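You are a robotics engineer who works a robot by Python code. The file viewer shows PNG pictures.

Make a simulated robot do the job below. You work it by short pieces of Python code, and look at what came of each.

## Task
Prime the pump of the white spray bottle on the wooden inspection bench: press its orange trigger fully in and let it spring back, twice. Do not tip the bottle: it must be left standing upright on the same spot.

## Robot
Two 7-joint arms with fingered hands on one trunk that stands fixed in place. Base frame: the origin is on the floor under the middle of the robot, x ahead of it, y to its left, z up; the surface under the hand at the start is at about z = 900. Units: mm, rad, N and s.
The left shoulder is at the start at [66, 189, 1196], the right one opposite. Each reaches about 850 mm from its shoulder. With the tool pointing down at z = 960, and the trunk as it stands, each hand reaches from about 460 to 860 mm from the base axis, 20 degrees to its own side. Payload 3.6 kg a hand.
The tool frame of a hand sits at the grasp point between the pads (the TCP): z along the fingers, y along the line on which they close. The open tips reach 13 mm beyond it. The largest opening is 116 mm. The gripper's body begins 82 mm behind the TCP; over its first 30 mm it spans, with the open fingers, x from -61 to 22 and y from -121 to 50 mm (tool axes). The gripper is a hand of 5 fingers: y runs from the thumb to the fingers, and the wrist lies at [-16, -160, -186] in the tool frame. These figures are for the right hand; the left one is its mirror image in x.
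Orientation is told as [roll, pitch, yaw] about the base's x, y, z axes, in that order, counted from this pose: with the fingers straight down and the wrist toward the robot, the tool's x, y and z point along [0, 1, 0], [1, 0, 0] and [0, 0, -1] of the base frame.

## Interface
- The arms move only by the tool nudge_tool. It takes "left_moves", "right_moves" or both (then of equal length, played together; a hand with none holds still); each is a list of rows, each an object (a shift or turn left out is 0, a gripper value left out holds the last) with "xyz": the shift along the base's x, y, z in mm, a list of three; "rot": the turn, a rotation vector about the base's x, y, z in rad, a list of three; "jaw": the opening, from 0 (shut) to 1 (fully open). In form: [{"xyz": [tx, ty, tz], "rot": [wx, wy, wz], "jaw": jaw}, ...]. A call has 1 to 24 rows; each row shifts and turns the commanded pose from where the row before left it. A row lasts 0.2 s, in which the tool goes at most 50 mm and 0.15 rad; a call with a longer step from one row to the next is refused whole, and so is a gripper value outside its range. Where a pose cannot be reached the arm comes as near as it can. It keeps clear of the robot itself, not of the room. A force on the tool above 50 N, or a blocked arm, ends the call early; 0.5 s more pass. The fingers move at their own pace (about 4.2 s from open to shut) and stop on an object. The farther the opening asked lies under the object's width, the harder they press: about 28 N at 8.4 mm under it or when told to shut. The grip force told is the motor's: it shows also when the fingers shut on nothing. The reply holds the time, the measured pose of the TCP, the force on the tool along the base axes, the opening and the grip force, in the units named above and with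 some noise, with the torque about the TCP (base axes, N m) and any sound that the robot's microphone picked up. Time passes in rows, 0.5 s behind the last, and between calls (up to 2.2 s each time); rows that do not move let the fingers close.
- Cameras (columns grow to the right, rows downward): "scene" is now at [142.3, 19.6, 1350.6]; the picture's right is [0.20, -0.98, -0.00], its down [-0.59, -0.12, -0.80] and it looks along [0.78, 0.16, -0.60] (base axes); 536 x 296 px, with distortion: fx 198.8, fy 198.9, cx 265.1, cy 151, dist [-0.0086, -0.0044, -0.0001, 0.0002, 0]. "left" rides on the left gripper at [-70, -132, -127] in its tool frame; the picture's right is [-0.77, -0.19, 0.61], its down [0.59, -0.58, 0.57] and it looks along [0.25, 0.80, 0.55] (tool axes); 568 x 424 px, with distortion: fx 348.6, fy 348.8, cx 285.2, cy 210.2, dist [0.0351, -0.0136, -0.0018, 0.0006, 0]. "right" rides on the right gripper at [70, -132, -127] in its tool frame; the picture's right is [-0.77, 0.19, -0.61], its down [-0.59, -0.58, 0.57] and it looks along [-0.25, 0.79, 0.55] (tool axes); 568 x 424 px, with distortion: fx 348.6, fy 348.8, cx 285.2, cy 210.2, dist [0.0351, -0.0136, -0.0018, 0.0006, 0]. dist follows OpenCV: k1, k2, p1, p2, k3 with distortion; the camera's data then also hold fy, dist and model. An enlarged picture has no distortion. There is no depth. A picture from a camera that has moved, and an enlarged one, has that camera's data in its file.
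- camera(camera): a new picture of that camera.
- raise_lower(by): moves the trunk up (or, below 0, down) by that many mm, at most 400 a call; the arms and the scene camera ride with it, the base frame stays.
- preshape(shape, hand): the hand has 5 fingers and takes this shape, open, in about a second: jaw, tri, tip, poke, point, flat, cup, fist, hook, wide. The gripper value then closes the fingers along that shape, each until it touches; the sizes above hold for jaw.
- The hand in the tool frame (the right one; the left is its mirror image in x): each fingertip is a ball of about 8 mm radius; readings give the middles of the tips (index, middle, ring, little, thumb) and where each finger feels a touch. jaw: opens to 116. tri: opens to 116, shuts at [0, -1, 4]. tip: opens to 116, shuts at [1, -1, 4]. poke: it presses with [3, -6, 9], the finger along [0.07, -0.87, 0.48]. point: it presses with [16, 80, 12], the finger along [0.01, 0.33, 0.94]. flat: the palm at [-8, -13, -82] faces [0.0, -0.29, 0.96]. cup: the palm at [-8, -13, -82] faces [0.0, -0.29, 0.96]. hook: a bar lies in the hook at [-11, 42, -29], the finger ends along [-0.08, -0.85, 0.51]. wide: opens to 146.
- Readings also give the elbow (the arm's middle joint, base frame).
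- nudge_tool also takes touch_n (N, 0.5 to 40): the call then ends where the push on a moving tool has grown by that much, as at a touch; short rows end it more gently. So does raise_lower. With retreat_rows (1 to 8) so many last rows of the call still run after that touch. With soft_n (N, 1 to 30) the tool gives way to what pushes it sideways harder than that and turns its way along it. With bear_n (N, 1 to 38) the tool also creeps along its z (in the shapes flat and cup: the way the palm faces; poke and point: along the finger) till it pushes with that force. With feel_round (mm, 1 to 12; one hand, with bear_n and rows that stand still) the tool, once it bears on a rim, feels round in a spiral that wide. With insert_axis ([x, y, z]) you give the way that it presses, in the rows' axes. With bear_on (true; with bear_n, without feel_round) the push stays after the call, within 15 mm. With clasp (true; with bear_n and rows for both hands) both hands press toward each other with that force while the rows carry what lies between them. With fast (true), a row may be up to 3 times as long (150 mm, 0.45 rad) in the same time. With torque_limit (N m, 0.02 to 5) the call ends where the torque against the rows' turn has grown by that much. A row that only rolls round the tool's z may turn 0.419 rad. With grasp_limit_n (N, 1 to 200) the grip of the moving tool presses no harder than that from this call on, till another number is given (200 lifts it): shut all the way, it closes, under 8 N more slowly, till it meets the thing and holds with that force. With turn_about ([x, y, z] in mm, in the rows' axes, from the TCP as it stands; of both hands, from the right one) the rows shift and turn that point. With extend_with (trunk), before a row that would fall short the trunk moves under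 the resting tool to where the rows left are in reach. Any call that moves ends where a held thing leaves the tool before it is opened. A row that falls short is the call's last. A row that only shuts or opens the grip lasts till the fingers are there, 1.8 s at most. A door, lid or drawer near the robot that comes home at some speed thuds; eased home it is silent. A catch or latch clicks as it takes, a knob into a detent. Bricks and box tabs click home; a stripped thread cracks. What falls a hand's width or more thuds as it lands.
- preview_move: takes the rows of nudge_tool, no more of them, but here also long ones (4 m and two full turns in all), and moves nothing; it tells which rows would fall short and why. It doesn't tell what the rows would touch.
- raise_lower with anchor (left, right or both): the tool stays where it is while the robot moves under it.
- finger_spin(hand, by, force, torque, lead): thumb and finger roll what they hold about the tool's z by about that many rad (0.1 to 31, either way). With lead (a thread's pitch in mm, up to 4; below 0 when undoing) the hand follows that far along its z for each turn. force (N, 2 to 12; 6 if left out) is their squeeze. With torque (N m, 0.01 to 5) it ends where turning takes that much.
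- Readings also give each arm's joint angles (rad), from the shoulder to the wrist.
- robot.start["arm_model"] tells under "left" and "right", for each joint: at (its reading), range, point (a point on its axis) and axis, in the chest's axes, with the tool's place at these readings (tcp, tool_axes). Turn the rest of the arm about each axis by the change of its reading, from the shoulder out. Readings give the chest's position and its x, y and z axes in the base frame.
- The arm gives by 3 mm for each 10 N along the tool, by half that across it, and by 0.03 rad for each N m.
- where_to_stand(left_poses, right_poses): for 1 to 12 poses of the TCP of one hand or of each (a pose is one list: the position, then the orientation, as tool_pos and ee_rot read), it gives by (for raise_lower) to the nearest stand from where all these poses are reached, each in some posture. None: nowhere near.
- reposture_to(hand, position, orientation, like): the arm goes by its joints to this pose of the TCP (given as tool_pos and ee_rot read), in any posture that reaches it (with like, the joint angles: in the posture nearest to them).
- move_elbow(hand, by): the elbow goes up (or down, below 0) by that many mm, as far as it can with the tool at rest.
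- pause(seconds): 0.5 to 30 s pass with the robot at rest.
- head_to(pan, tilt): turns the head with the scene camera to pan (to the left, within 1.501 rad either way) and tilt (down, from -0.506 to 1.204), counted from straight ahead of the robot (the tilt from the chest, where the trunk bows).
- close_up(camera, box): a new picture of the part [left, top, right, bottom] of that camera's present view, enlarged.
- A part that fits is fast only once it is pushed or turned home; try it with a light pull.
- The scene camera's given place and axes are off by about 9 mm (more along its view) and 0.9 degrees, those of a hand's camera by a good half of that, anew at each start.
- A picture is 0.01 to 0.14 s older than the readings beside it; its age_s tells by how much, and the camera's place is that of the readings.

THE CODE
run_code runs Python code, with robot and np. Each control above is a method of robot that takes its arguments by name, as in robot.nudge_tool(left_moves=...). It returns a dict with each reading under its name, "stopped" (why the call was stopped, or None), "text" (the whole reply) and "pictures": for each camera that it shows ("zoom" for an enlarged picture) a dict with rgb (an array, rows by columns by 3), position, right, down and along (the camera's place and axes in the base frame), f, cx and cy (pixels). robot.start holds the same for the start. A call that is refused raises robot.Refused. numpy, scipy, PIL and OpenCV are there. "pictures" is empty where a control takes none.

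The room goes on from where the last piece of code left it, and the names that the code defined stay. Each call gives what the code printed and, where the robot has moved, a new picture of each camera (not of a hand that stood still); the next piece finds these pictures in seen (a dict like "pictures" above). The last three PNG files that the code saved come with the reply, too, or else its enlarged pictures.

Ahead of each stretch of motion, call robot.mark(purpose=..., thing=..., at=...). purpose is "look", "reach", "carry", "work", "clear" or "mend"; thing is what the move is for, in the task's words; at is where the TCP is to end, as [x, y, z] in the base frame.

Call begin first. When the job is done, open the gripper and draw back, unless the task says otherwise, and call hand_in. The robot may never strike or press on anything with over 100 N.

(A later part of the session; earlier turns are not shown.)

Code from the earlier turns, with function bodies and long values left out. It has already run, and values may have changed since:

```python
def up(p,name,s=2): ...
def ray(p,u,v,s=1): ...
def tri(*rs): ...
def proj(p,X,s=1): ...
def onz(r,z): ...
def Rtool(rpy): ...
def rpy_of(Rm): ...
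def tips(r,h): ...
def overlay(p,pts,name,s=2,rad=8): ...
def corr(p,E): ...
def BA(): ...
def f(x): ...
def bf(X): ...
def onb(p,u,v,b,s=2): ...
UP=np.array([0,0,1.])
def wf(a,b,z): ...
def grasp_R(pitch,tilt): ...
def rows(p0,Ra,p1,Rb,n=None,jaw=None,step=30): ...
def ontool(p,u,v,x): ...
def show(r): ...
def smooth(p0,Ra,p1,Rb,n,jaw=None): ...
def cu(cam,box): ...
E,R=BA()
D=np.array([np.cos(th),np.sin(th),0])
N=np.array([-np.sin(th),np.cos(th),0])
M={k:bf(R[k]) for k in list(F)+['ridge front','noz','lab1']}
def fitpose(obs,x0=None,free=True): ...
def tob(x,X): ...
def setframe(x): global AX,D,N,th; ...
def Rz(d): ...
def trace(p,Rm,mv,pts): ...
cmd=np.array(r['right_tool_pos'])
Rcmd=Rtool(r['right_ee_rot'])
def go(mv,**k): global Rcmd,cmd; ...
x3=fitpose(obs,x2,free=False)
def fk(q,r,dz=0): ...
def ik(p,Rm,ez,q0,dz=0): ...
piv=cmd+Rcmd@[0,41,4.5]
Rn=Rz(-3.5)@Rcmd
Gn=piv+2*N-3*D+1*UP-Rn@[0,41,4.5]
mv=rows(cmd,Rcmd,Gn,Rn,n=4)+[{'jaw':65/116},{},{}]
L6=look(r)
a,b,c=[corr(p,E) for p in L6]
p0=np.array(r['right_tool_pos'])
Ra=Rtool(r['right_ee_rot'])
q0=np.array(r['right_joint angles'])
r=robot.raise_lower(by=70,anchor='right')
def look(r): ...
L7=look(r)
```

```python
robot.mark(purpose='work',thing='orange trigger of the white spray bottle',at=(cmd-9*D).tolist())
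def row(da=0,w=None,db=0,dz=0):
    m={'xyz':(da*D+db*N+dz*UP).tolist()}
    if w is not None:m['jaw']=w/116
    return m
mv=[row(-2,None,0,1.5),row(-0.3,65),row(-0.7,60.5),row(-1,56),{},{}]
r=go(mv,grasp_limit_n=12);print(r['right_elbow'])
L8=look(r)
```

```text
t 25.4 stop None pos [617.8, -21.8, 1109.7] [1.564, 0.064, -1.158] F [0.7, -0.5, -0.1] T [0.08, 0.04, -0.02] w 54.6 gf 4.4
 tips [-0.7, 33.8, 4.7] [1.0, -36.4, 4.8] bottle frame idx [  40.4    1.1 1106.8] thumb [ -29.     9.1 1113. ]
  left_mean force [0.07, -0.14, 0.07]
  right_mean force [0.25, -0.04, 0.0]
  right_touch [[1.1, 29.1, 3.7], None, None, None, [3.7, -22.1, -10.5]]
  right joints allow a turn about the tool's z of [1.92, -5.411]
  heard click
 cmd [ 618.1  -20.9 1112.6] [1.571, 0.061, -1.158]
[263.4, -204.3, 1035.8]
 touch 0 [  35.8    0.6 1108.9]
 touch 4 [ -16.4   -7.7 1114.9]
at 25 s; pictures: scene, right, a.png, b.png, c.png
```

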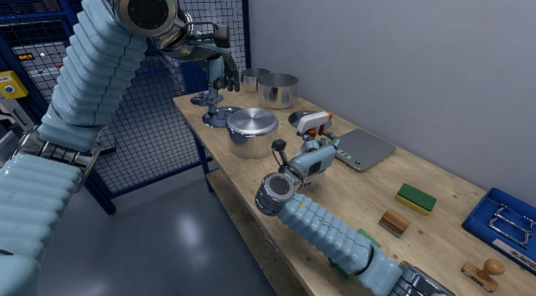

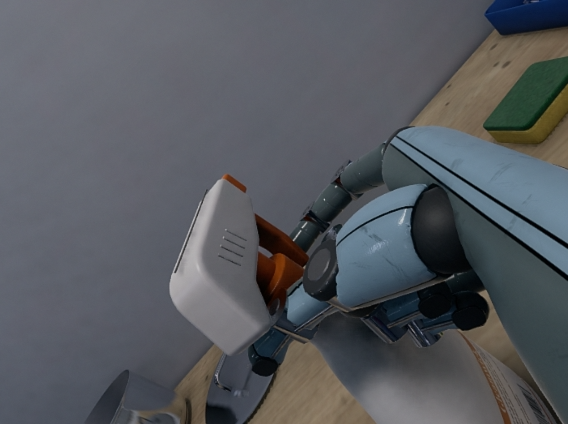

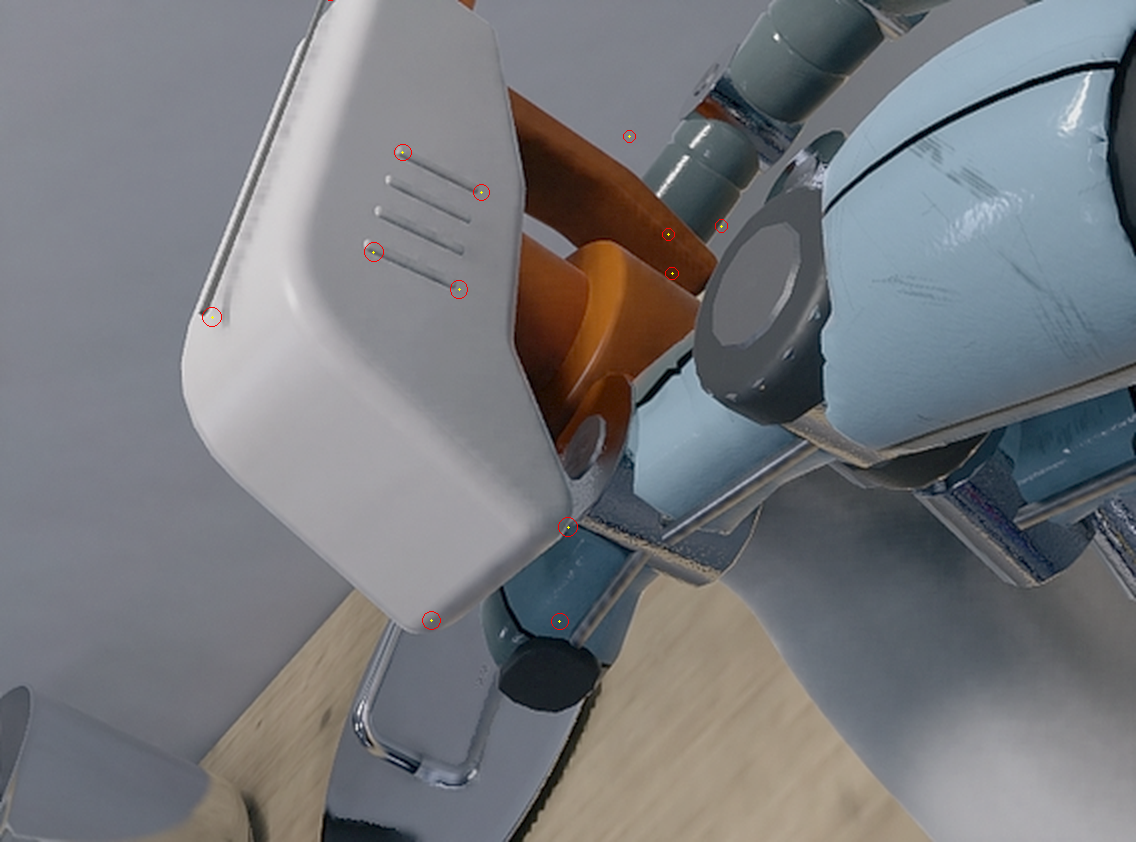

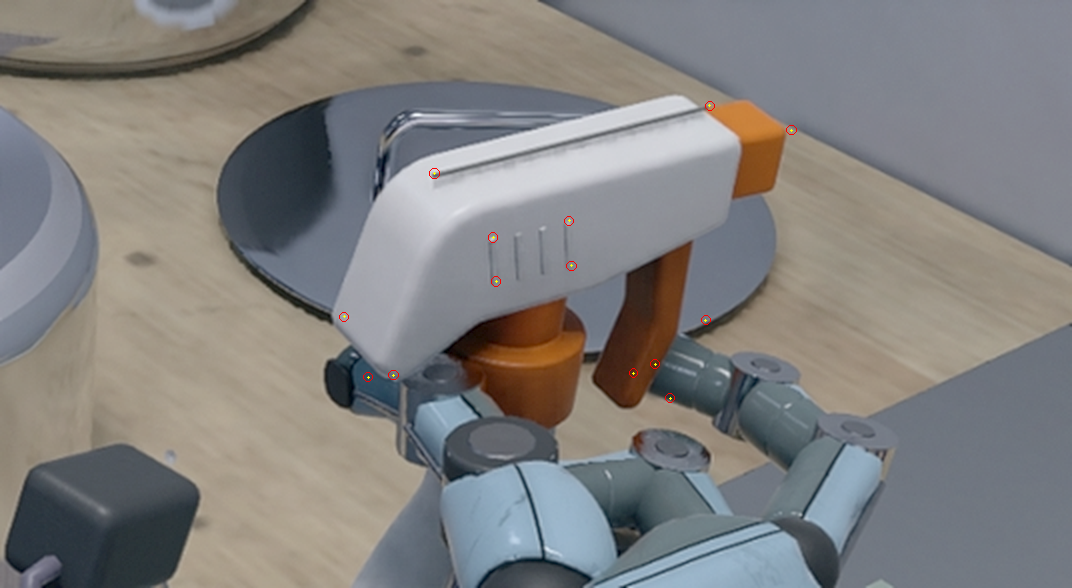

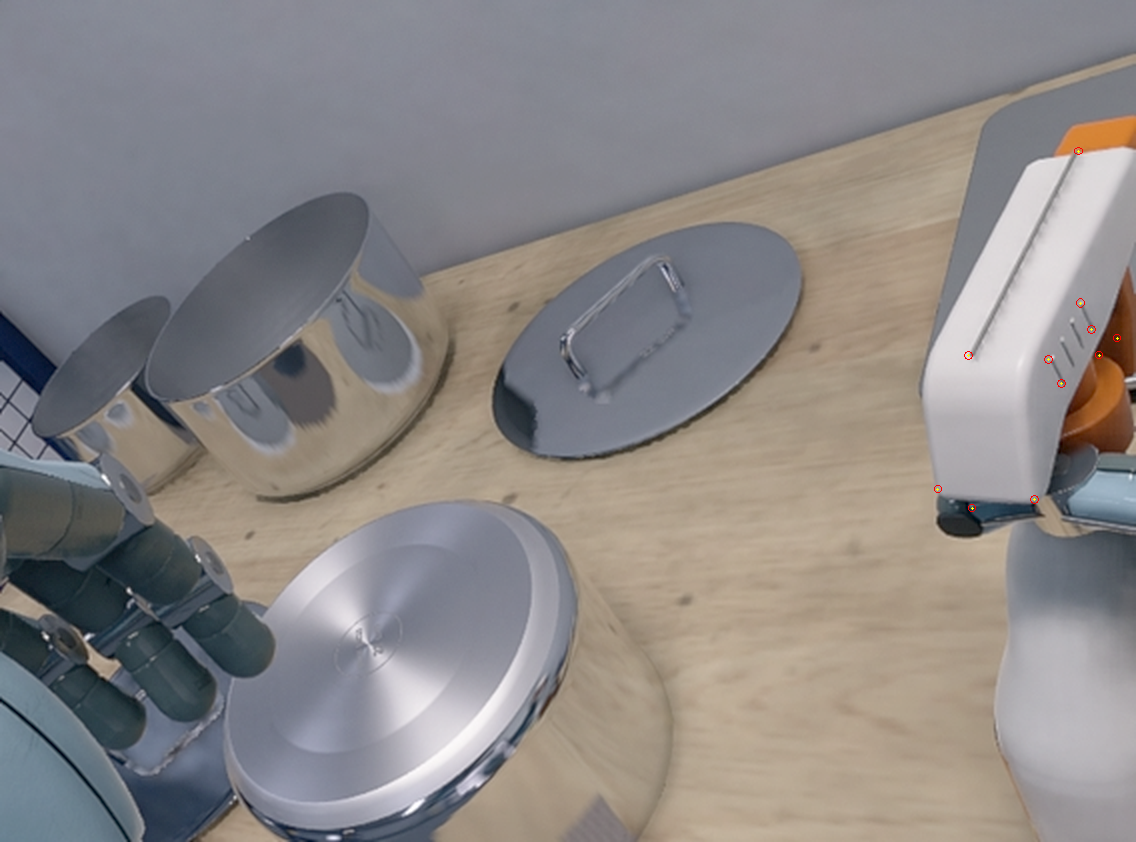

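```python
mv=[row(-0.5,52),row(-0.5,48),{},{}]
r=go(mv);print(r['right_elbow'])
L9=look(r)
```

```text
t 27.3 stop None pos [616.0, -21.4, 1110.1] [1.564, 0.064, -1.158] F [-0.1, 0.4, -0.1] T [0.1, 0.06, 0.01] w 54.4 gf 12.0
 tips [-1.0, 33.4, 5.4] [1.1, -35.0, 6.1] bottle frame idx [  38.9    0.5 1106.9] thumb [ -28.8    8.9 1113.4]
  left_mean force [-0.13, -0.43, -0.01]
  right_mean force [-0.21, 0.24, 0.07]
  right_touch [[1.5, 27.7, 4.3], None, None, None, [3.0, -21.8, -9.4]]
  right joints allow a turn about the tool's z of [1.92, -5.411]
 cmd [ 617.6  -20.  1112.6] [1.571, 0.061, -1.158]
[268.1, -207.8, 1037.5]
 touch 0 [  33.2    0.  1109.8]
 touch 4 [ -17.3   -8.  1114.6]
at 27 s; pictures: scene, a.png, b.png, c.png
```

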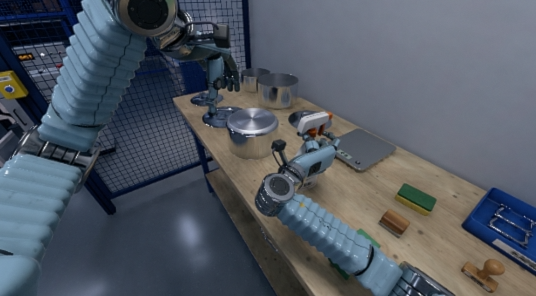

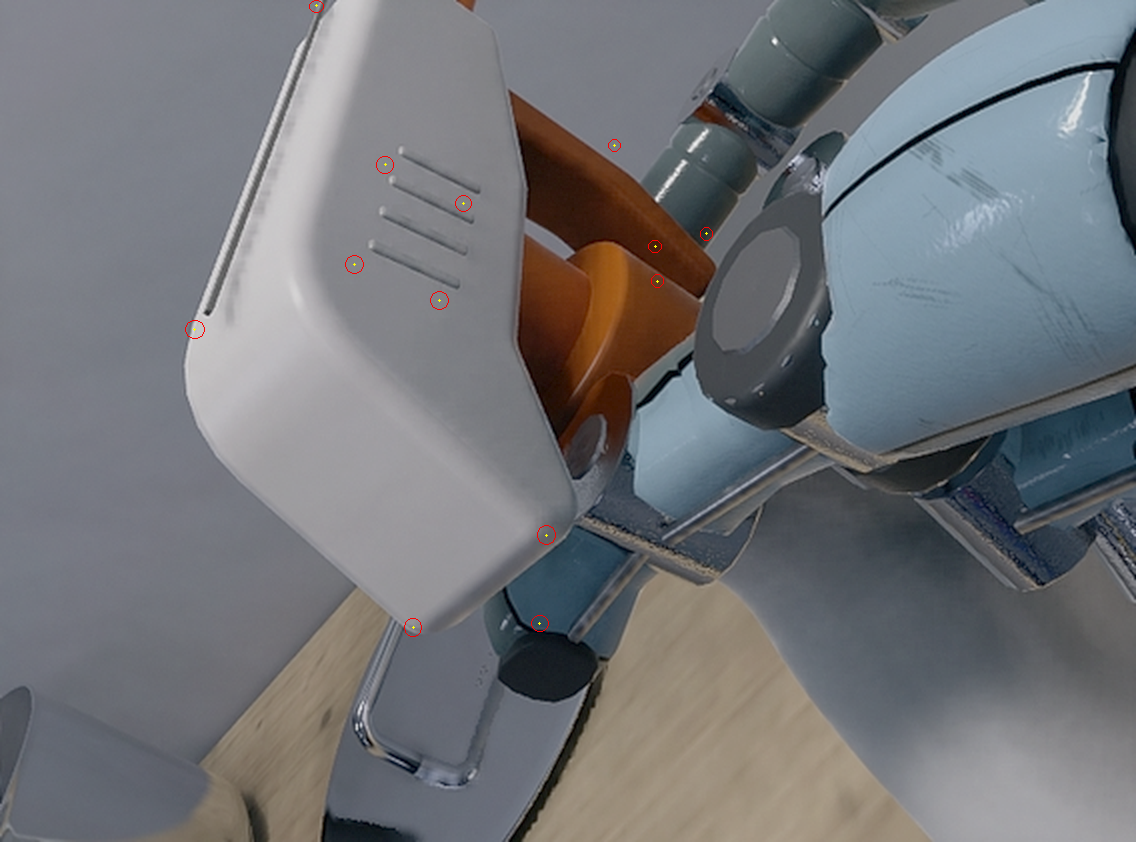

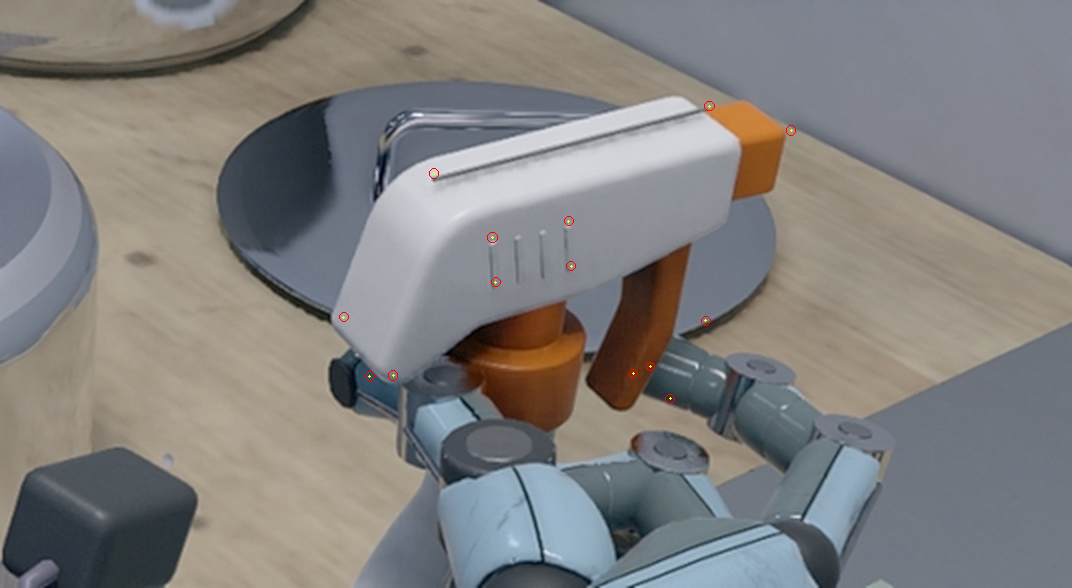

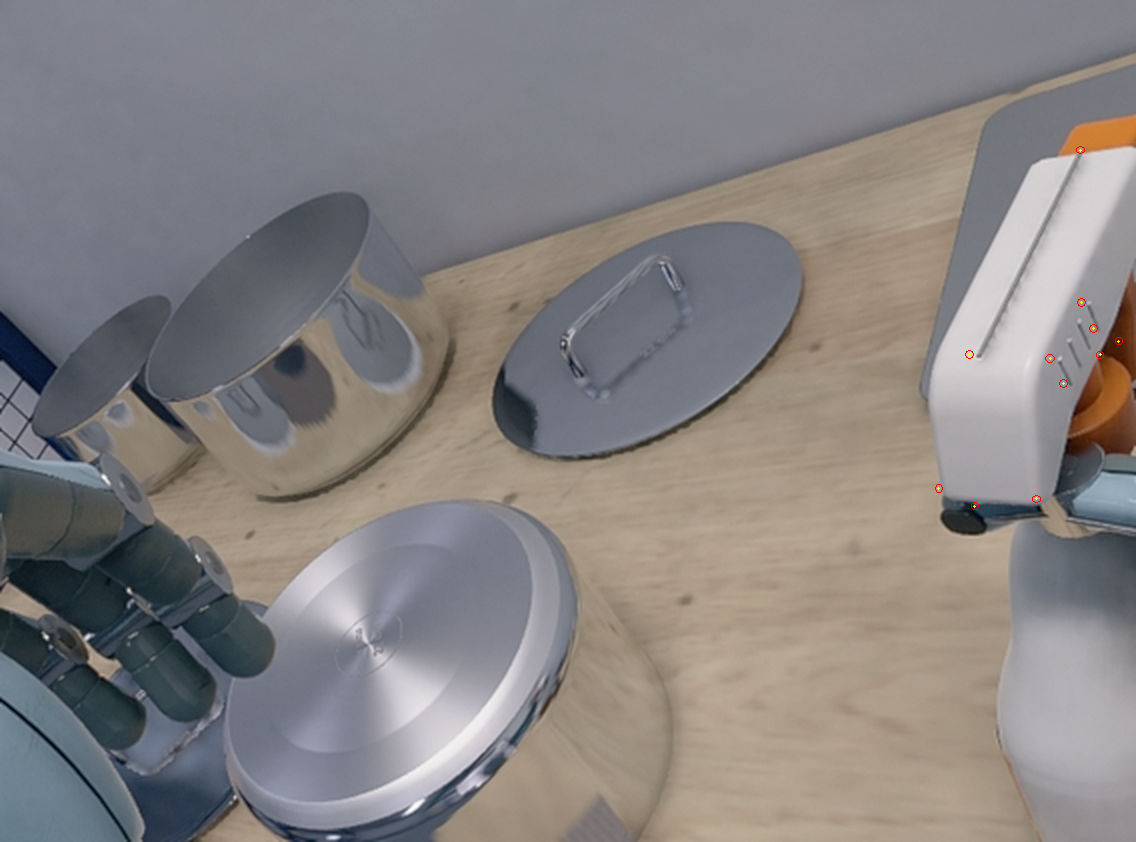

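```python
r=go([{'jaw':45/116},{},{}],grasp_limit_n=18)
L10=look(r)
```

```text
t 28.4 stop None pos [617.7, -21.2, 1110.8] [1.564, 0.064, -1.156] F [-0.1, 0.4, -0.3] T [0.1, 0.06, -0.04] w 48.2 gf 11.0
 tips [-1.1, 30.1, 4.7] [0.1, -32.1, 5.5] bottle frame idx [  36.2    1.8 1107.7] thumb [ -25.3    9.5 1112.9]
  left_mean force [-0.02, 0.21, -0.07]
  right_mean force [0.13, 0.38, -0.52]
  right_touch [[1.3, 26.4, 4.5], None, None, None, [3.2, -18.9, -11.1]]
  right joints allow a turn about the tool's z of [1.92, -5.411]
 cmd [ 617.6  -20.  1112.6] [1.571, 0.061, -1.158]
 touch 0 [  32.6    2.  1110.4]
 touch 4 [ -13.9   -8.5 1115.3]
at 28 s; pictures: scene, right, a.png, b.png, c.png
```

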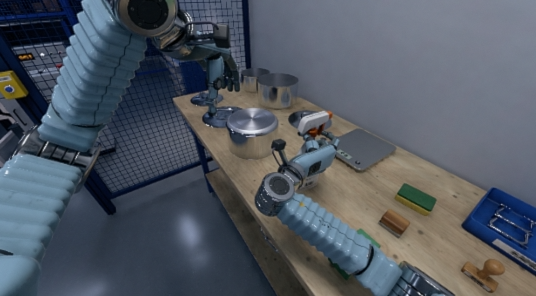

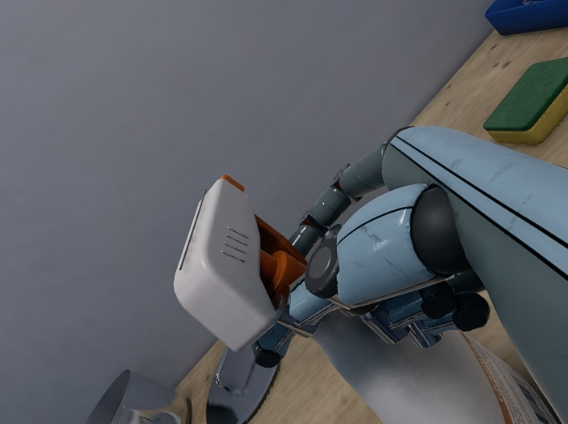

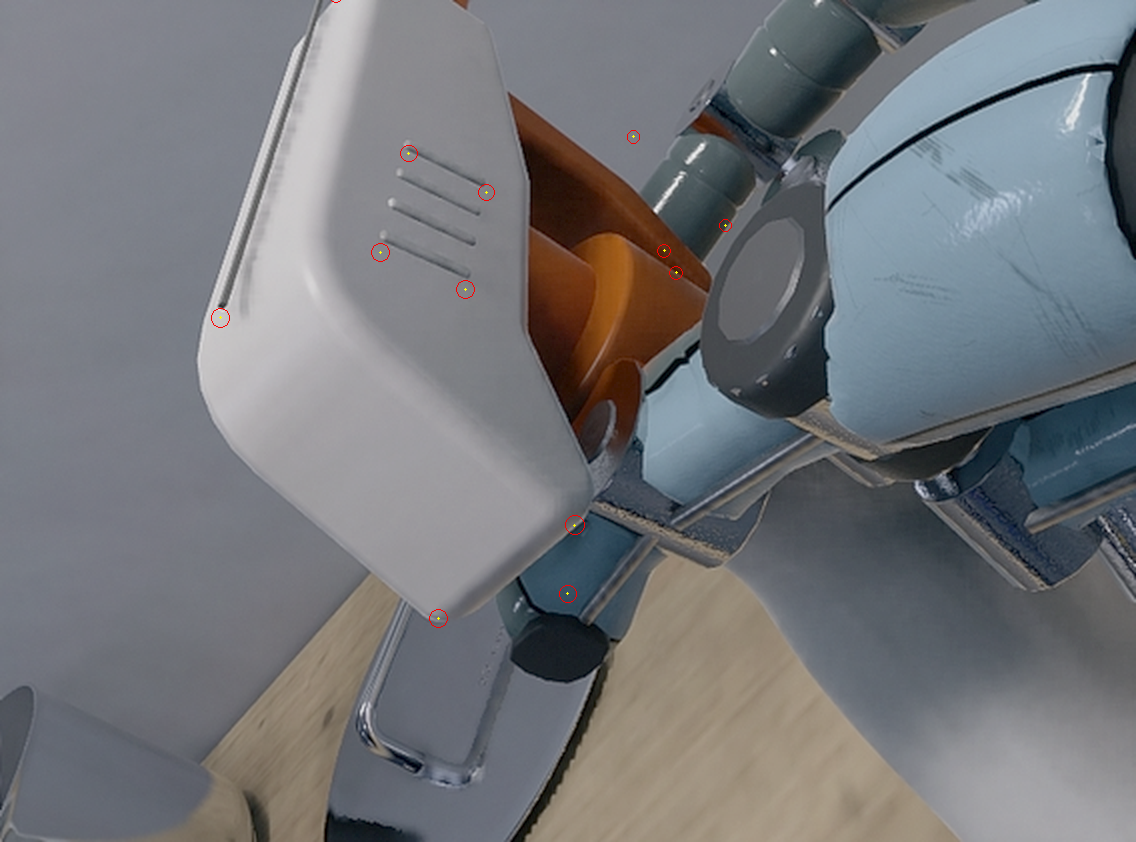

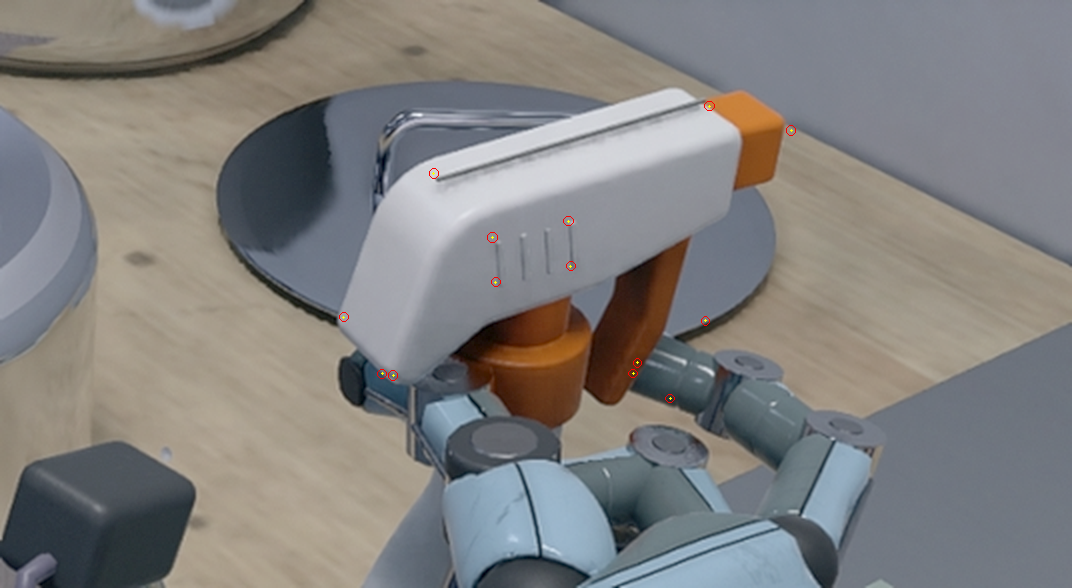

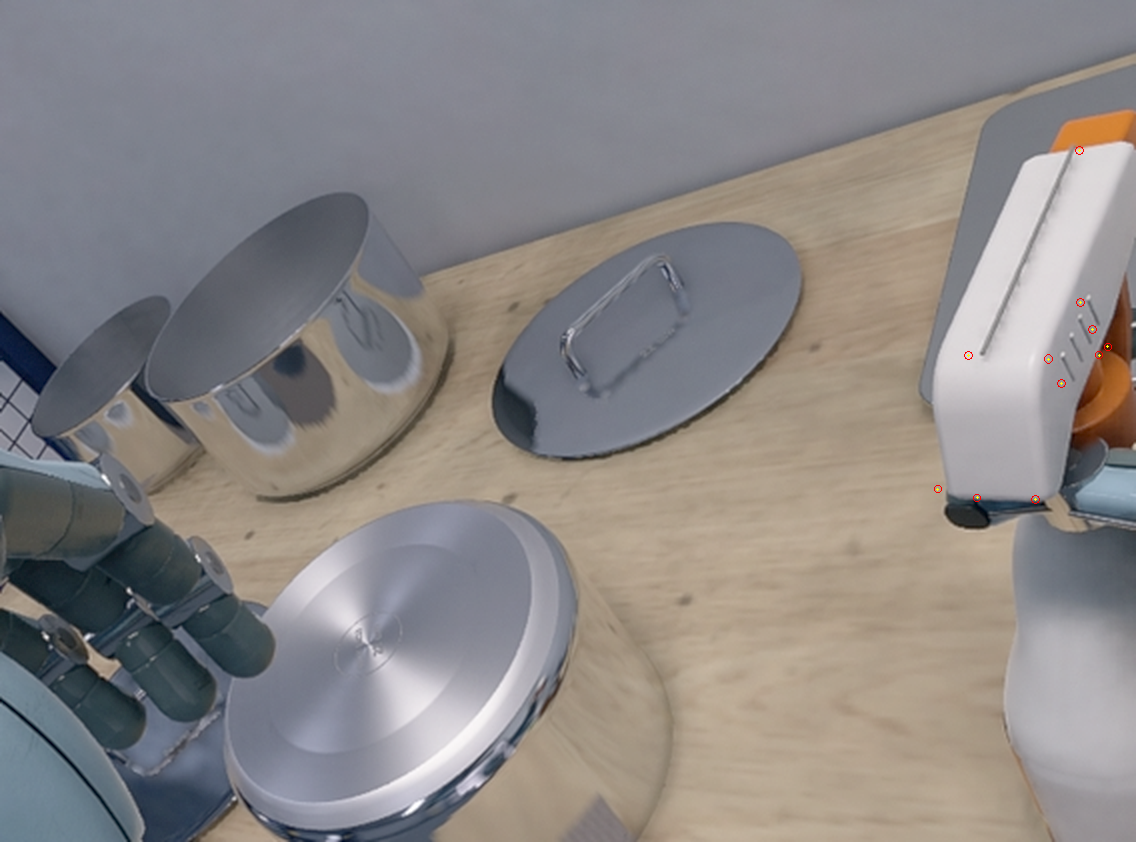

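```python
r=go([row(-1,41),row(-1,37),{},{},{}],grasp_limit_n=24)
L11=look(r)
```

```text
t 29.6 stop None pos [615.1, -20.6, 1110.2] [1.568, 0.06, -1.155] F [-0.1, -0.8, -1.0] T [0.04, 0.02, 0.0] w 46.0 gf 23.9
 tips [0.5, 29.5, 5.2] [-0.8, -30.9, 4.7] bottle frame idx [  33.9    0.4 1108.9] thumb [ -26.1    6.6 1111.2]
  left_mean force [0.53, 0.08, 0.05]
  right_mean force [0.34, -0.46, 0.01]
  right_touch [[1.1, 26.8, 3.6], None, None, None, [3.1, -19.0, -11.6]]
  right joints allow a turn about the tool's z of [1.92, -5.411]
 cmd [ 616.6  -18.3 1112.6] [1.571, 0.061, -1.158]
 touch 0 [  31.1   -0.9 1109.7]
 touch 4 [ -15.9  -10.9 1114.5]
at 30 s; pictures: scene, a.png, b.png, c.png
```

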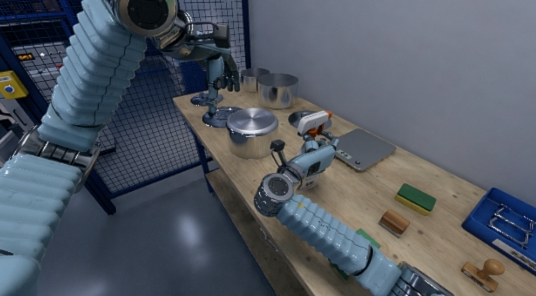

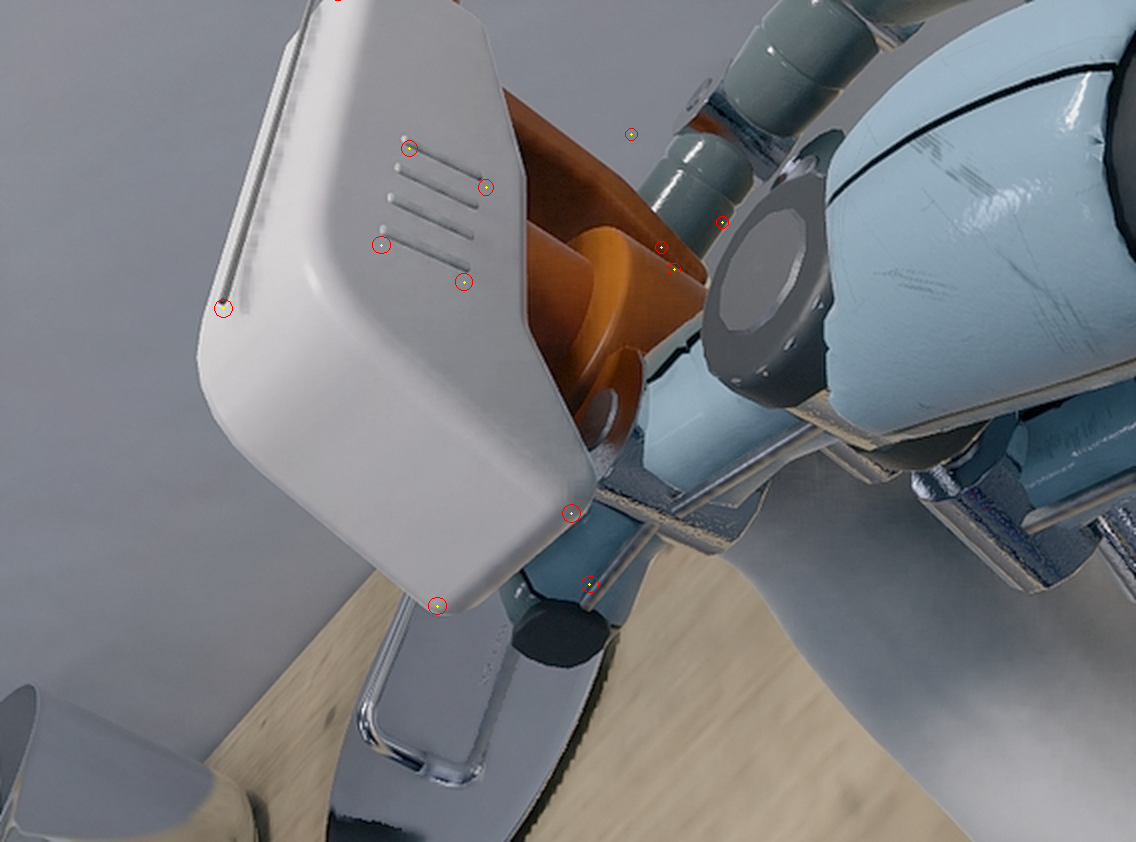

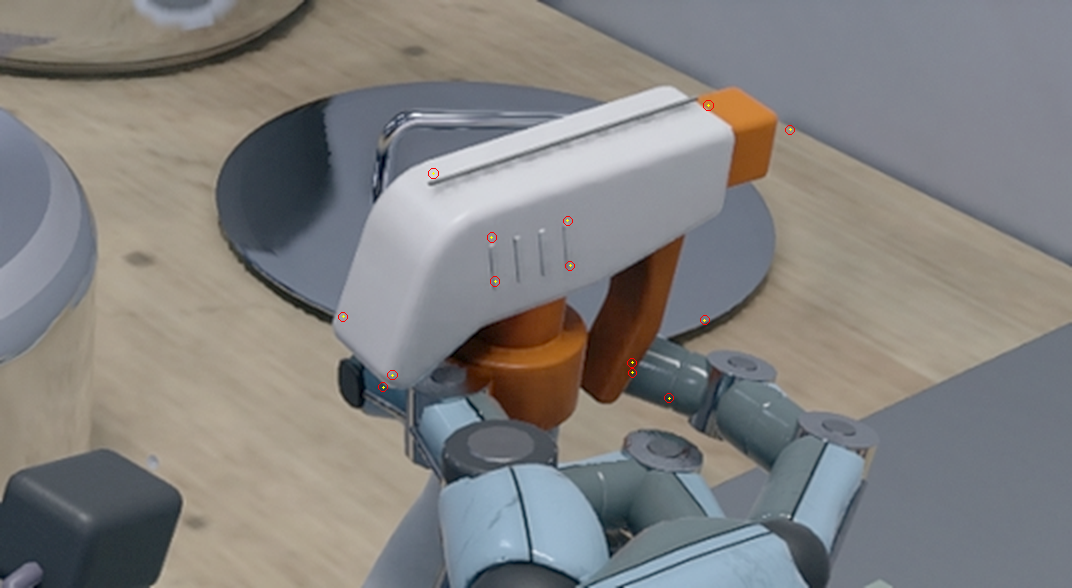

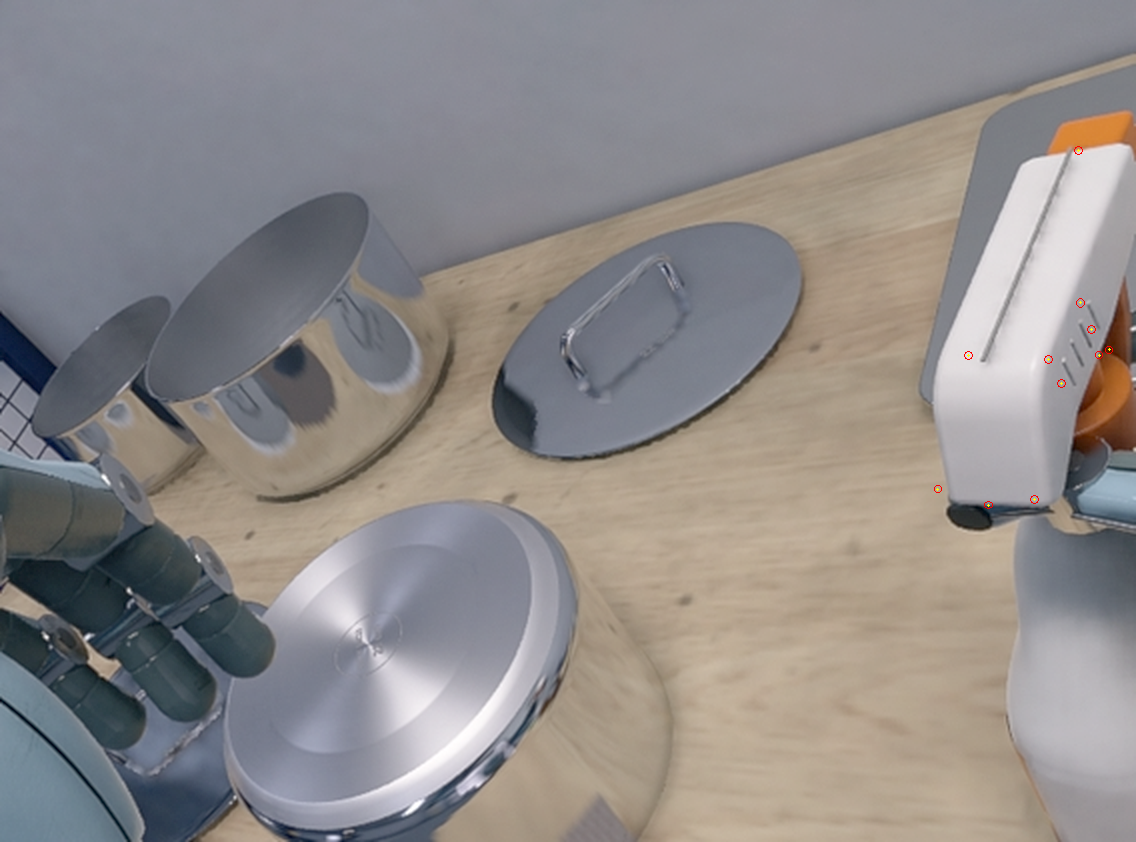

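```python
data={'L7':(L7,[(176,332),(342,262),(438,303),(380,162),(460,202)],[(435,173),(708,105),(788,127)],[(970,352),(1078,150)],(668,401),(704,321)),
'L8':(L8,[(202,314),(368,243),(457,287),(400,150),(478,190)],[(435,177),(705,104),(783,126)],[(973,355),(1077,153)],(628,407),(676,335)),
'L9':(L9,[(207,314),(371,243),(459,287),(401,150),(481,190)],[(434,180),(704,105),(783,127)],[(979,357),(1080,154)],(622,410),(671,337)),
'L10':(L10,[(222,306),(383,233),(470,275),(407,144),(485,184)],[(437,181),(704,99),(783,117)],[(983,354),(1073,149)],(610,404),(666,333)),
'L11':(L11,[(223,302),(382,229),(469,270),(404,138),(483,180)],[(429,184),(697,98),(777,114)],[(984,360),(1072,151)],(606,403),(661,332))}
import io,contextlib
for k,(L,A,B,C,tip,knee) in data.items():
    a,b,c=L
    obs=[(n,a,*uv) for n,uv in zip(['ridge rear','v1t','v1b','v4t','v4b'],A)]+[(n,b,*uv) for n,uv in zip(['ridge rear','ridge front','noz'],B)]*3+[(n,c,*uv) for n,uv in zip(['ridge rear','ridge front'],C)]
    with contextlib.redirect_stdout(io.StringIO()): x=fitpose(obs,x3,free=False)
    setframe(x);print(k,x,'tip',onb(corr(b,E),*tip,-5.5),'knee',onb(corr(b,E),*knee,-6))
setframe(x3)
f0=cu('scene',[280,105,360,205]);up(f0,'a.png')
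```

```text
L7 [614.  -16.4 900.  -58.9  -0.    0. ] tip [  41.4   -5.5 1100.3] knee [  46.3   -6.  1120.9]
L8 [613.9 -16.1 900.  -57.9  -0.    0. ] tip [  31.4   -5.5 1100.7] knee [  40.3   -6.  1118.2]
L9 [612.  -16.5 900.  -56.5  -0.   -0. ] tip [  29.6   -5.5 1101.1] knee [  38.8   -6.  1118.7]
L10 [614.3 -16.9 900.  -55.5  -0.   -0. ] tip [  26.    -5.5 1101.9] knee [  37.5   -6.  1118.2]
L11 [613.4 -16.  900.  -54.7  -0.   -0. ] tip [  26.3   -5.5 1102.3] knee [  37.7   -6.  1118.5]
at 30 s; pictures: a.png
```

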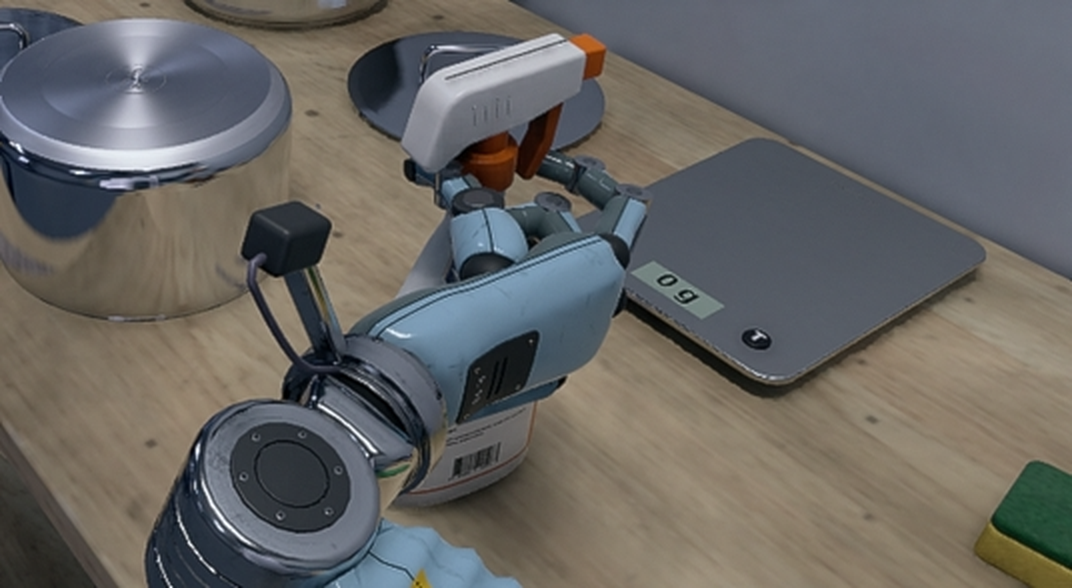

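```python
robot.mark(purpose='work',thing='orange trigger of the white spray bottle',at=(cmd+6*D).tolist())
r=go([row(0,44),row(0.4,48),row(0.8,52),row(1.2,56),row(1.3,60),row(1.2,64.5),row(0.9,70),{},{}])
L12=look(r)
```

```text
t 32.7 stop None pos [619.0, -24.1, 1111.8] [1.568, 0.061, -1.155] F [0.6, -2.4, 0.3] T [-0.04, 0.01, 0.01] w 67.3 gf 0.8
 tips [-0.2, 39.5, 4.7] [-0.7, -42.7, 5.2] bottle frame idx [  48.7    0.4 1109.2] thumb [ -32.8   10.  1113.7]
  left_mean force [-0.06, 0.11, -0.05]
  right_mean force [0.32, -1.27, 0.46]
  right_touch [[1.4, 33.7, 3.8], None, None, None, [3.3, -26.2, -8.6]]
  right joints allow a turn about the tool's z of [2.094, -5.585]
 cmd [ 619.5  -23.3 1112.6] [1.571, 0.061, -1.158]
 touch 0 [  43.     0.2 1111.1]
 touch 4 [ -17.7   -5.6 1116.7]
at 33 s; pictures: scene, right, a.png, b.png, c.png
```

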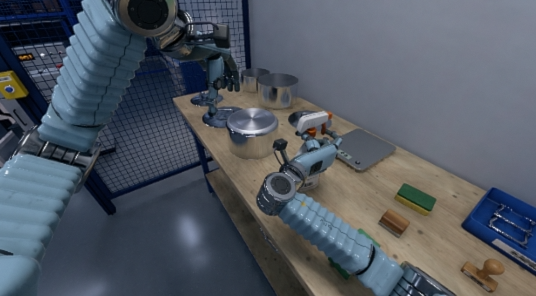

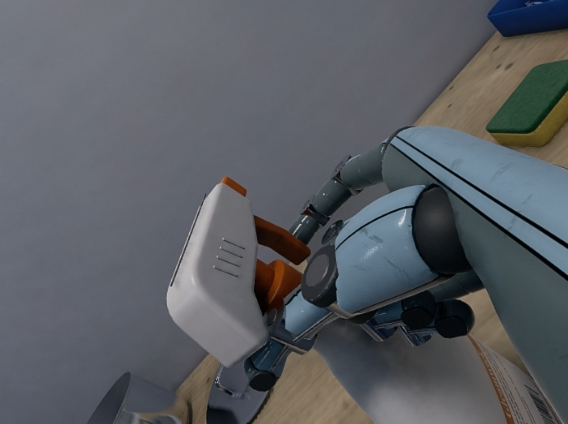

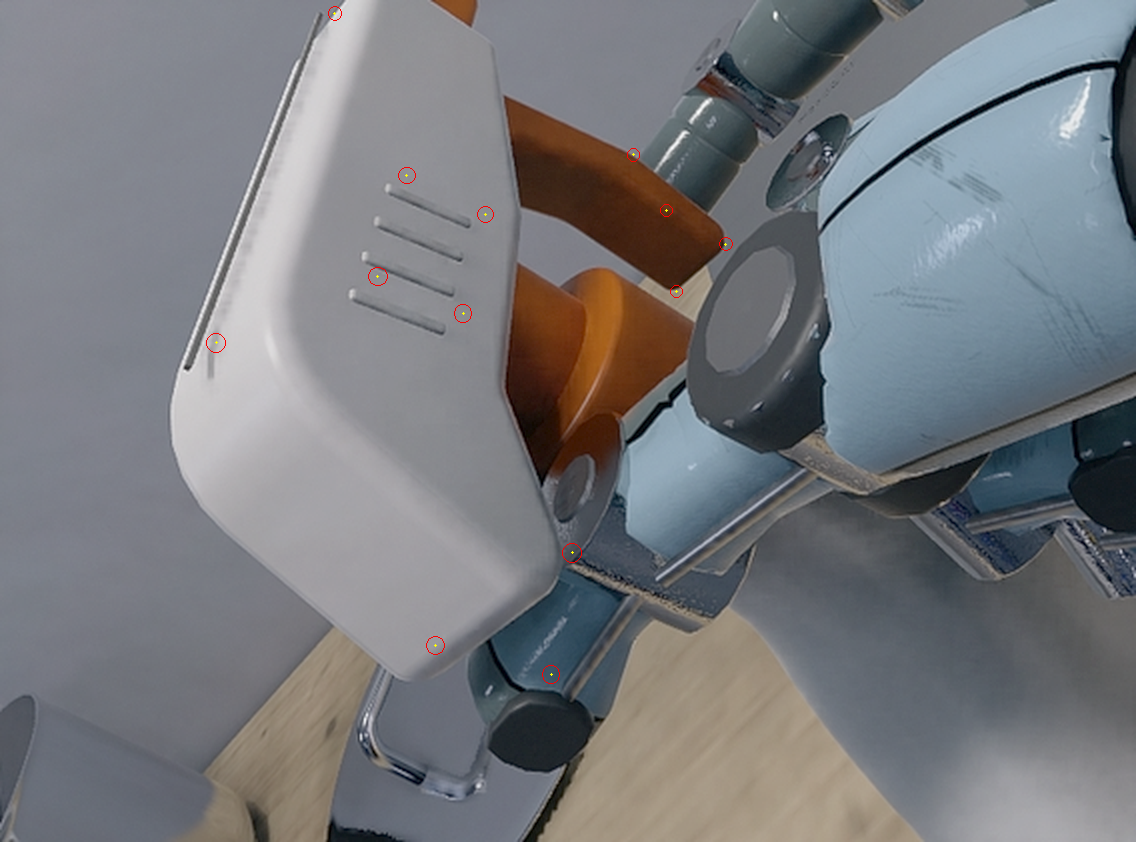

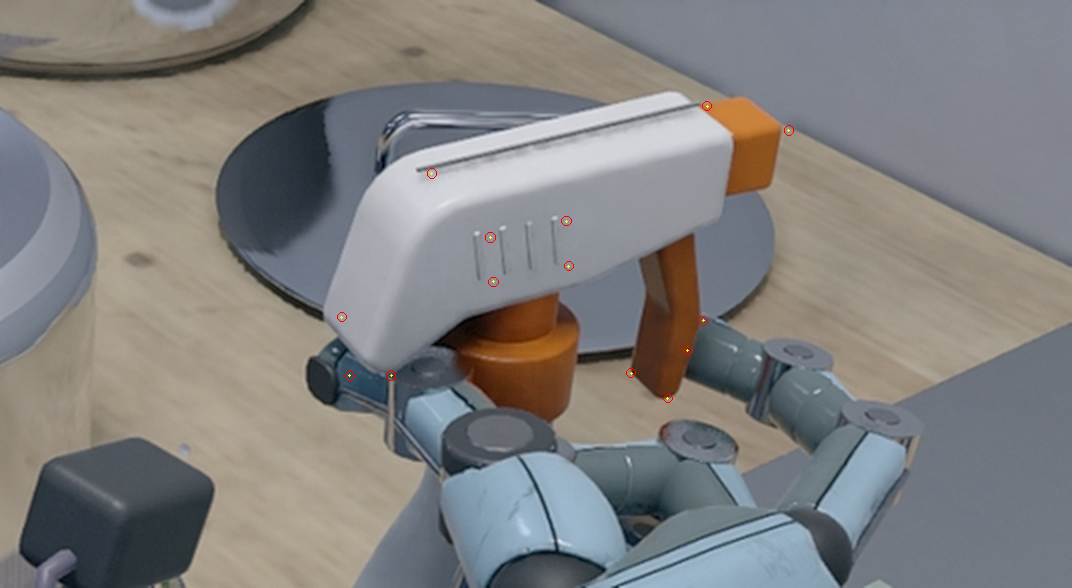

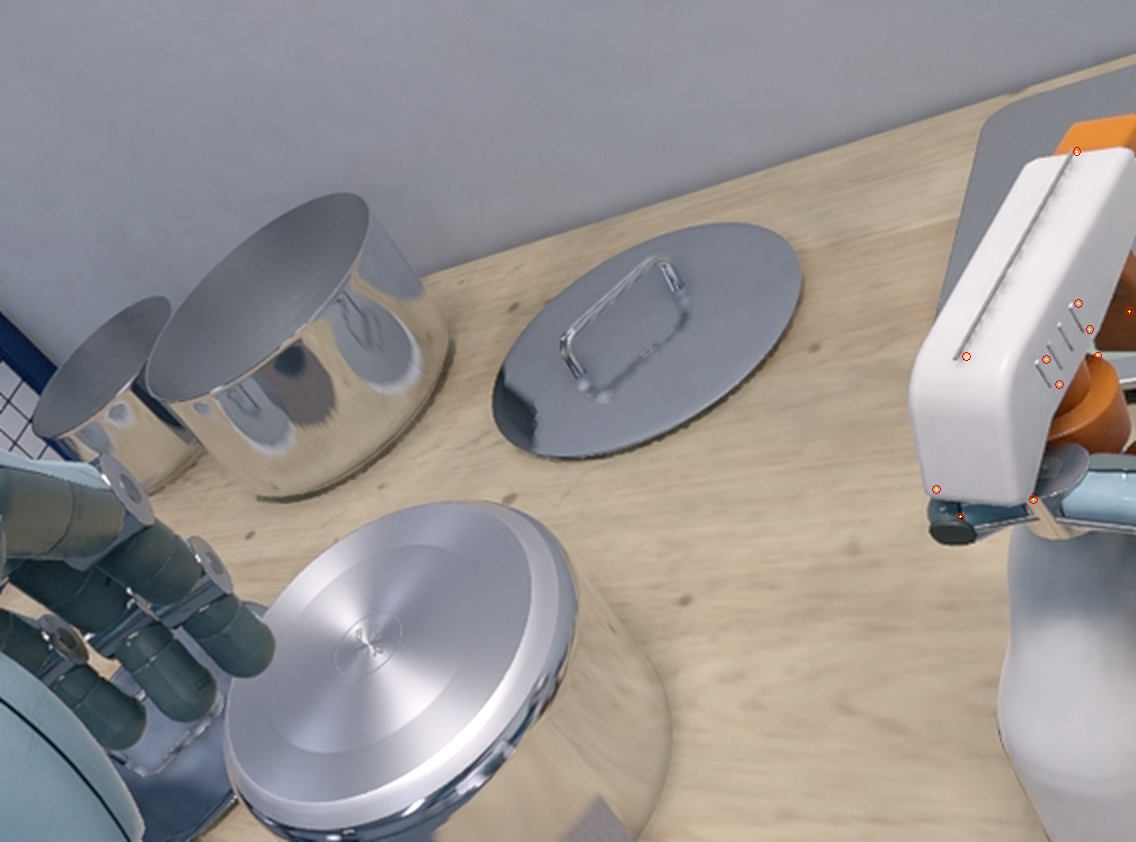

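```python
r=go([row(0.5,75),{},{}])
L13=look(r)
```

```text
t 33.8 stop None pos [619.4, -25.1, 1111.2] [1.568, 0.061, -1.155] F [-0.3, -1.0, -1.1] T [0.01, -0.01, 0.02] w 74.4 gf 0.1
 tips [-0.3, 44.0, 3.7] [0.7, -46.0, 6.0] bottle frame idx [  54.1   -1.2 1108.2] thumb [ -34.8   11.  1114.7]
  left_mean force [-0.52, -0.26, -0.17]
  right_mean force [0.11, -1.29, -0.67]
  right_touch [[0.3, 37.6, 4.3], None, None, None, [13.1, -38.7, -16.8]]
  right joints allow a turn about the tool's z of [2.094, -5.585]
 cmd [ 619.8  -23.8 1112.6] [1.571, 0.061, -1.158]
 touch 0 [  47.9    0.1 1109.2]
 touch 4 [ -29.3  -12.5 1126.7]
at 34 s; pictures: scene, right, a.png, b.png, c.png
```

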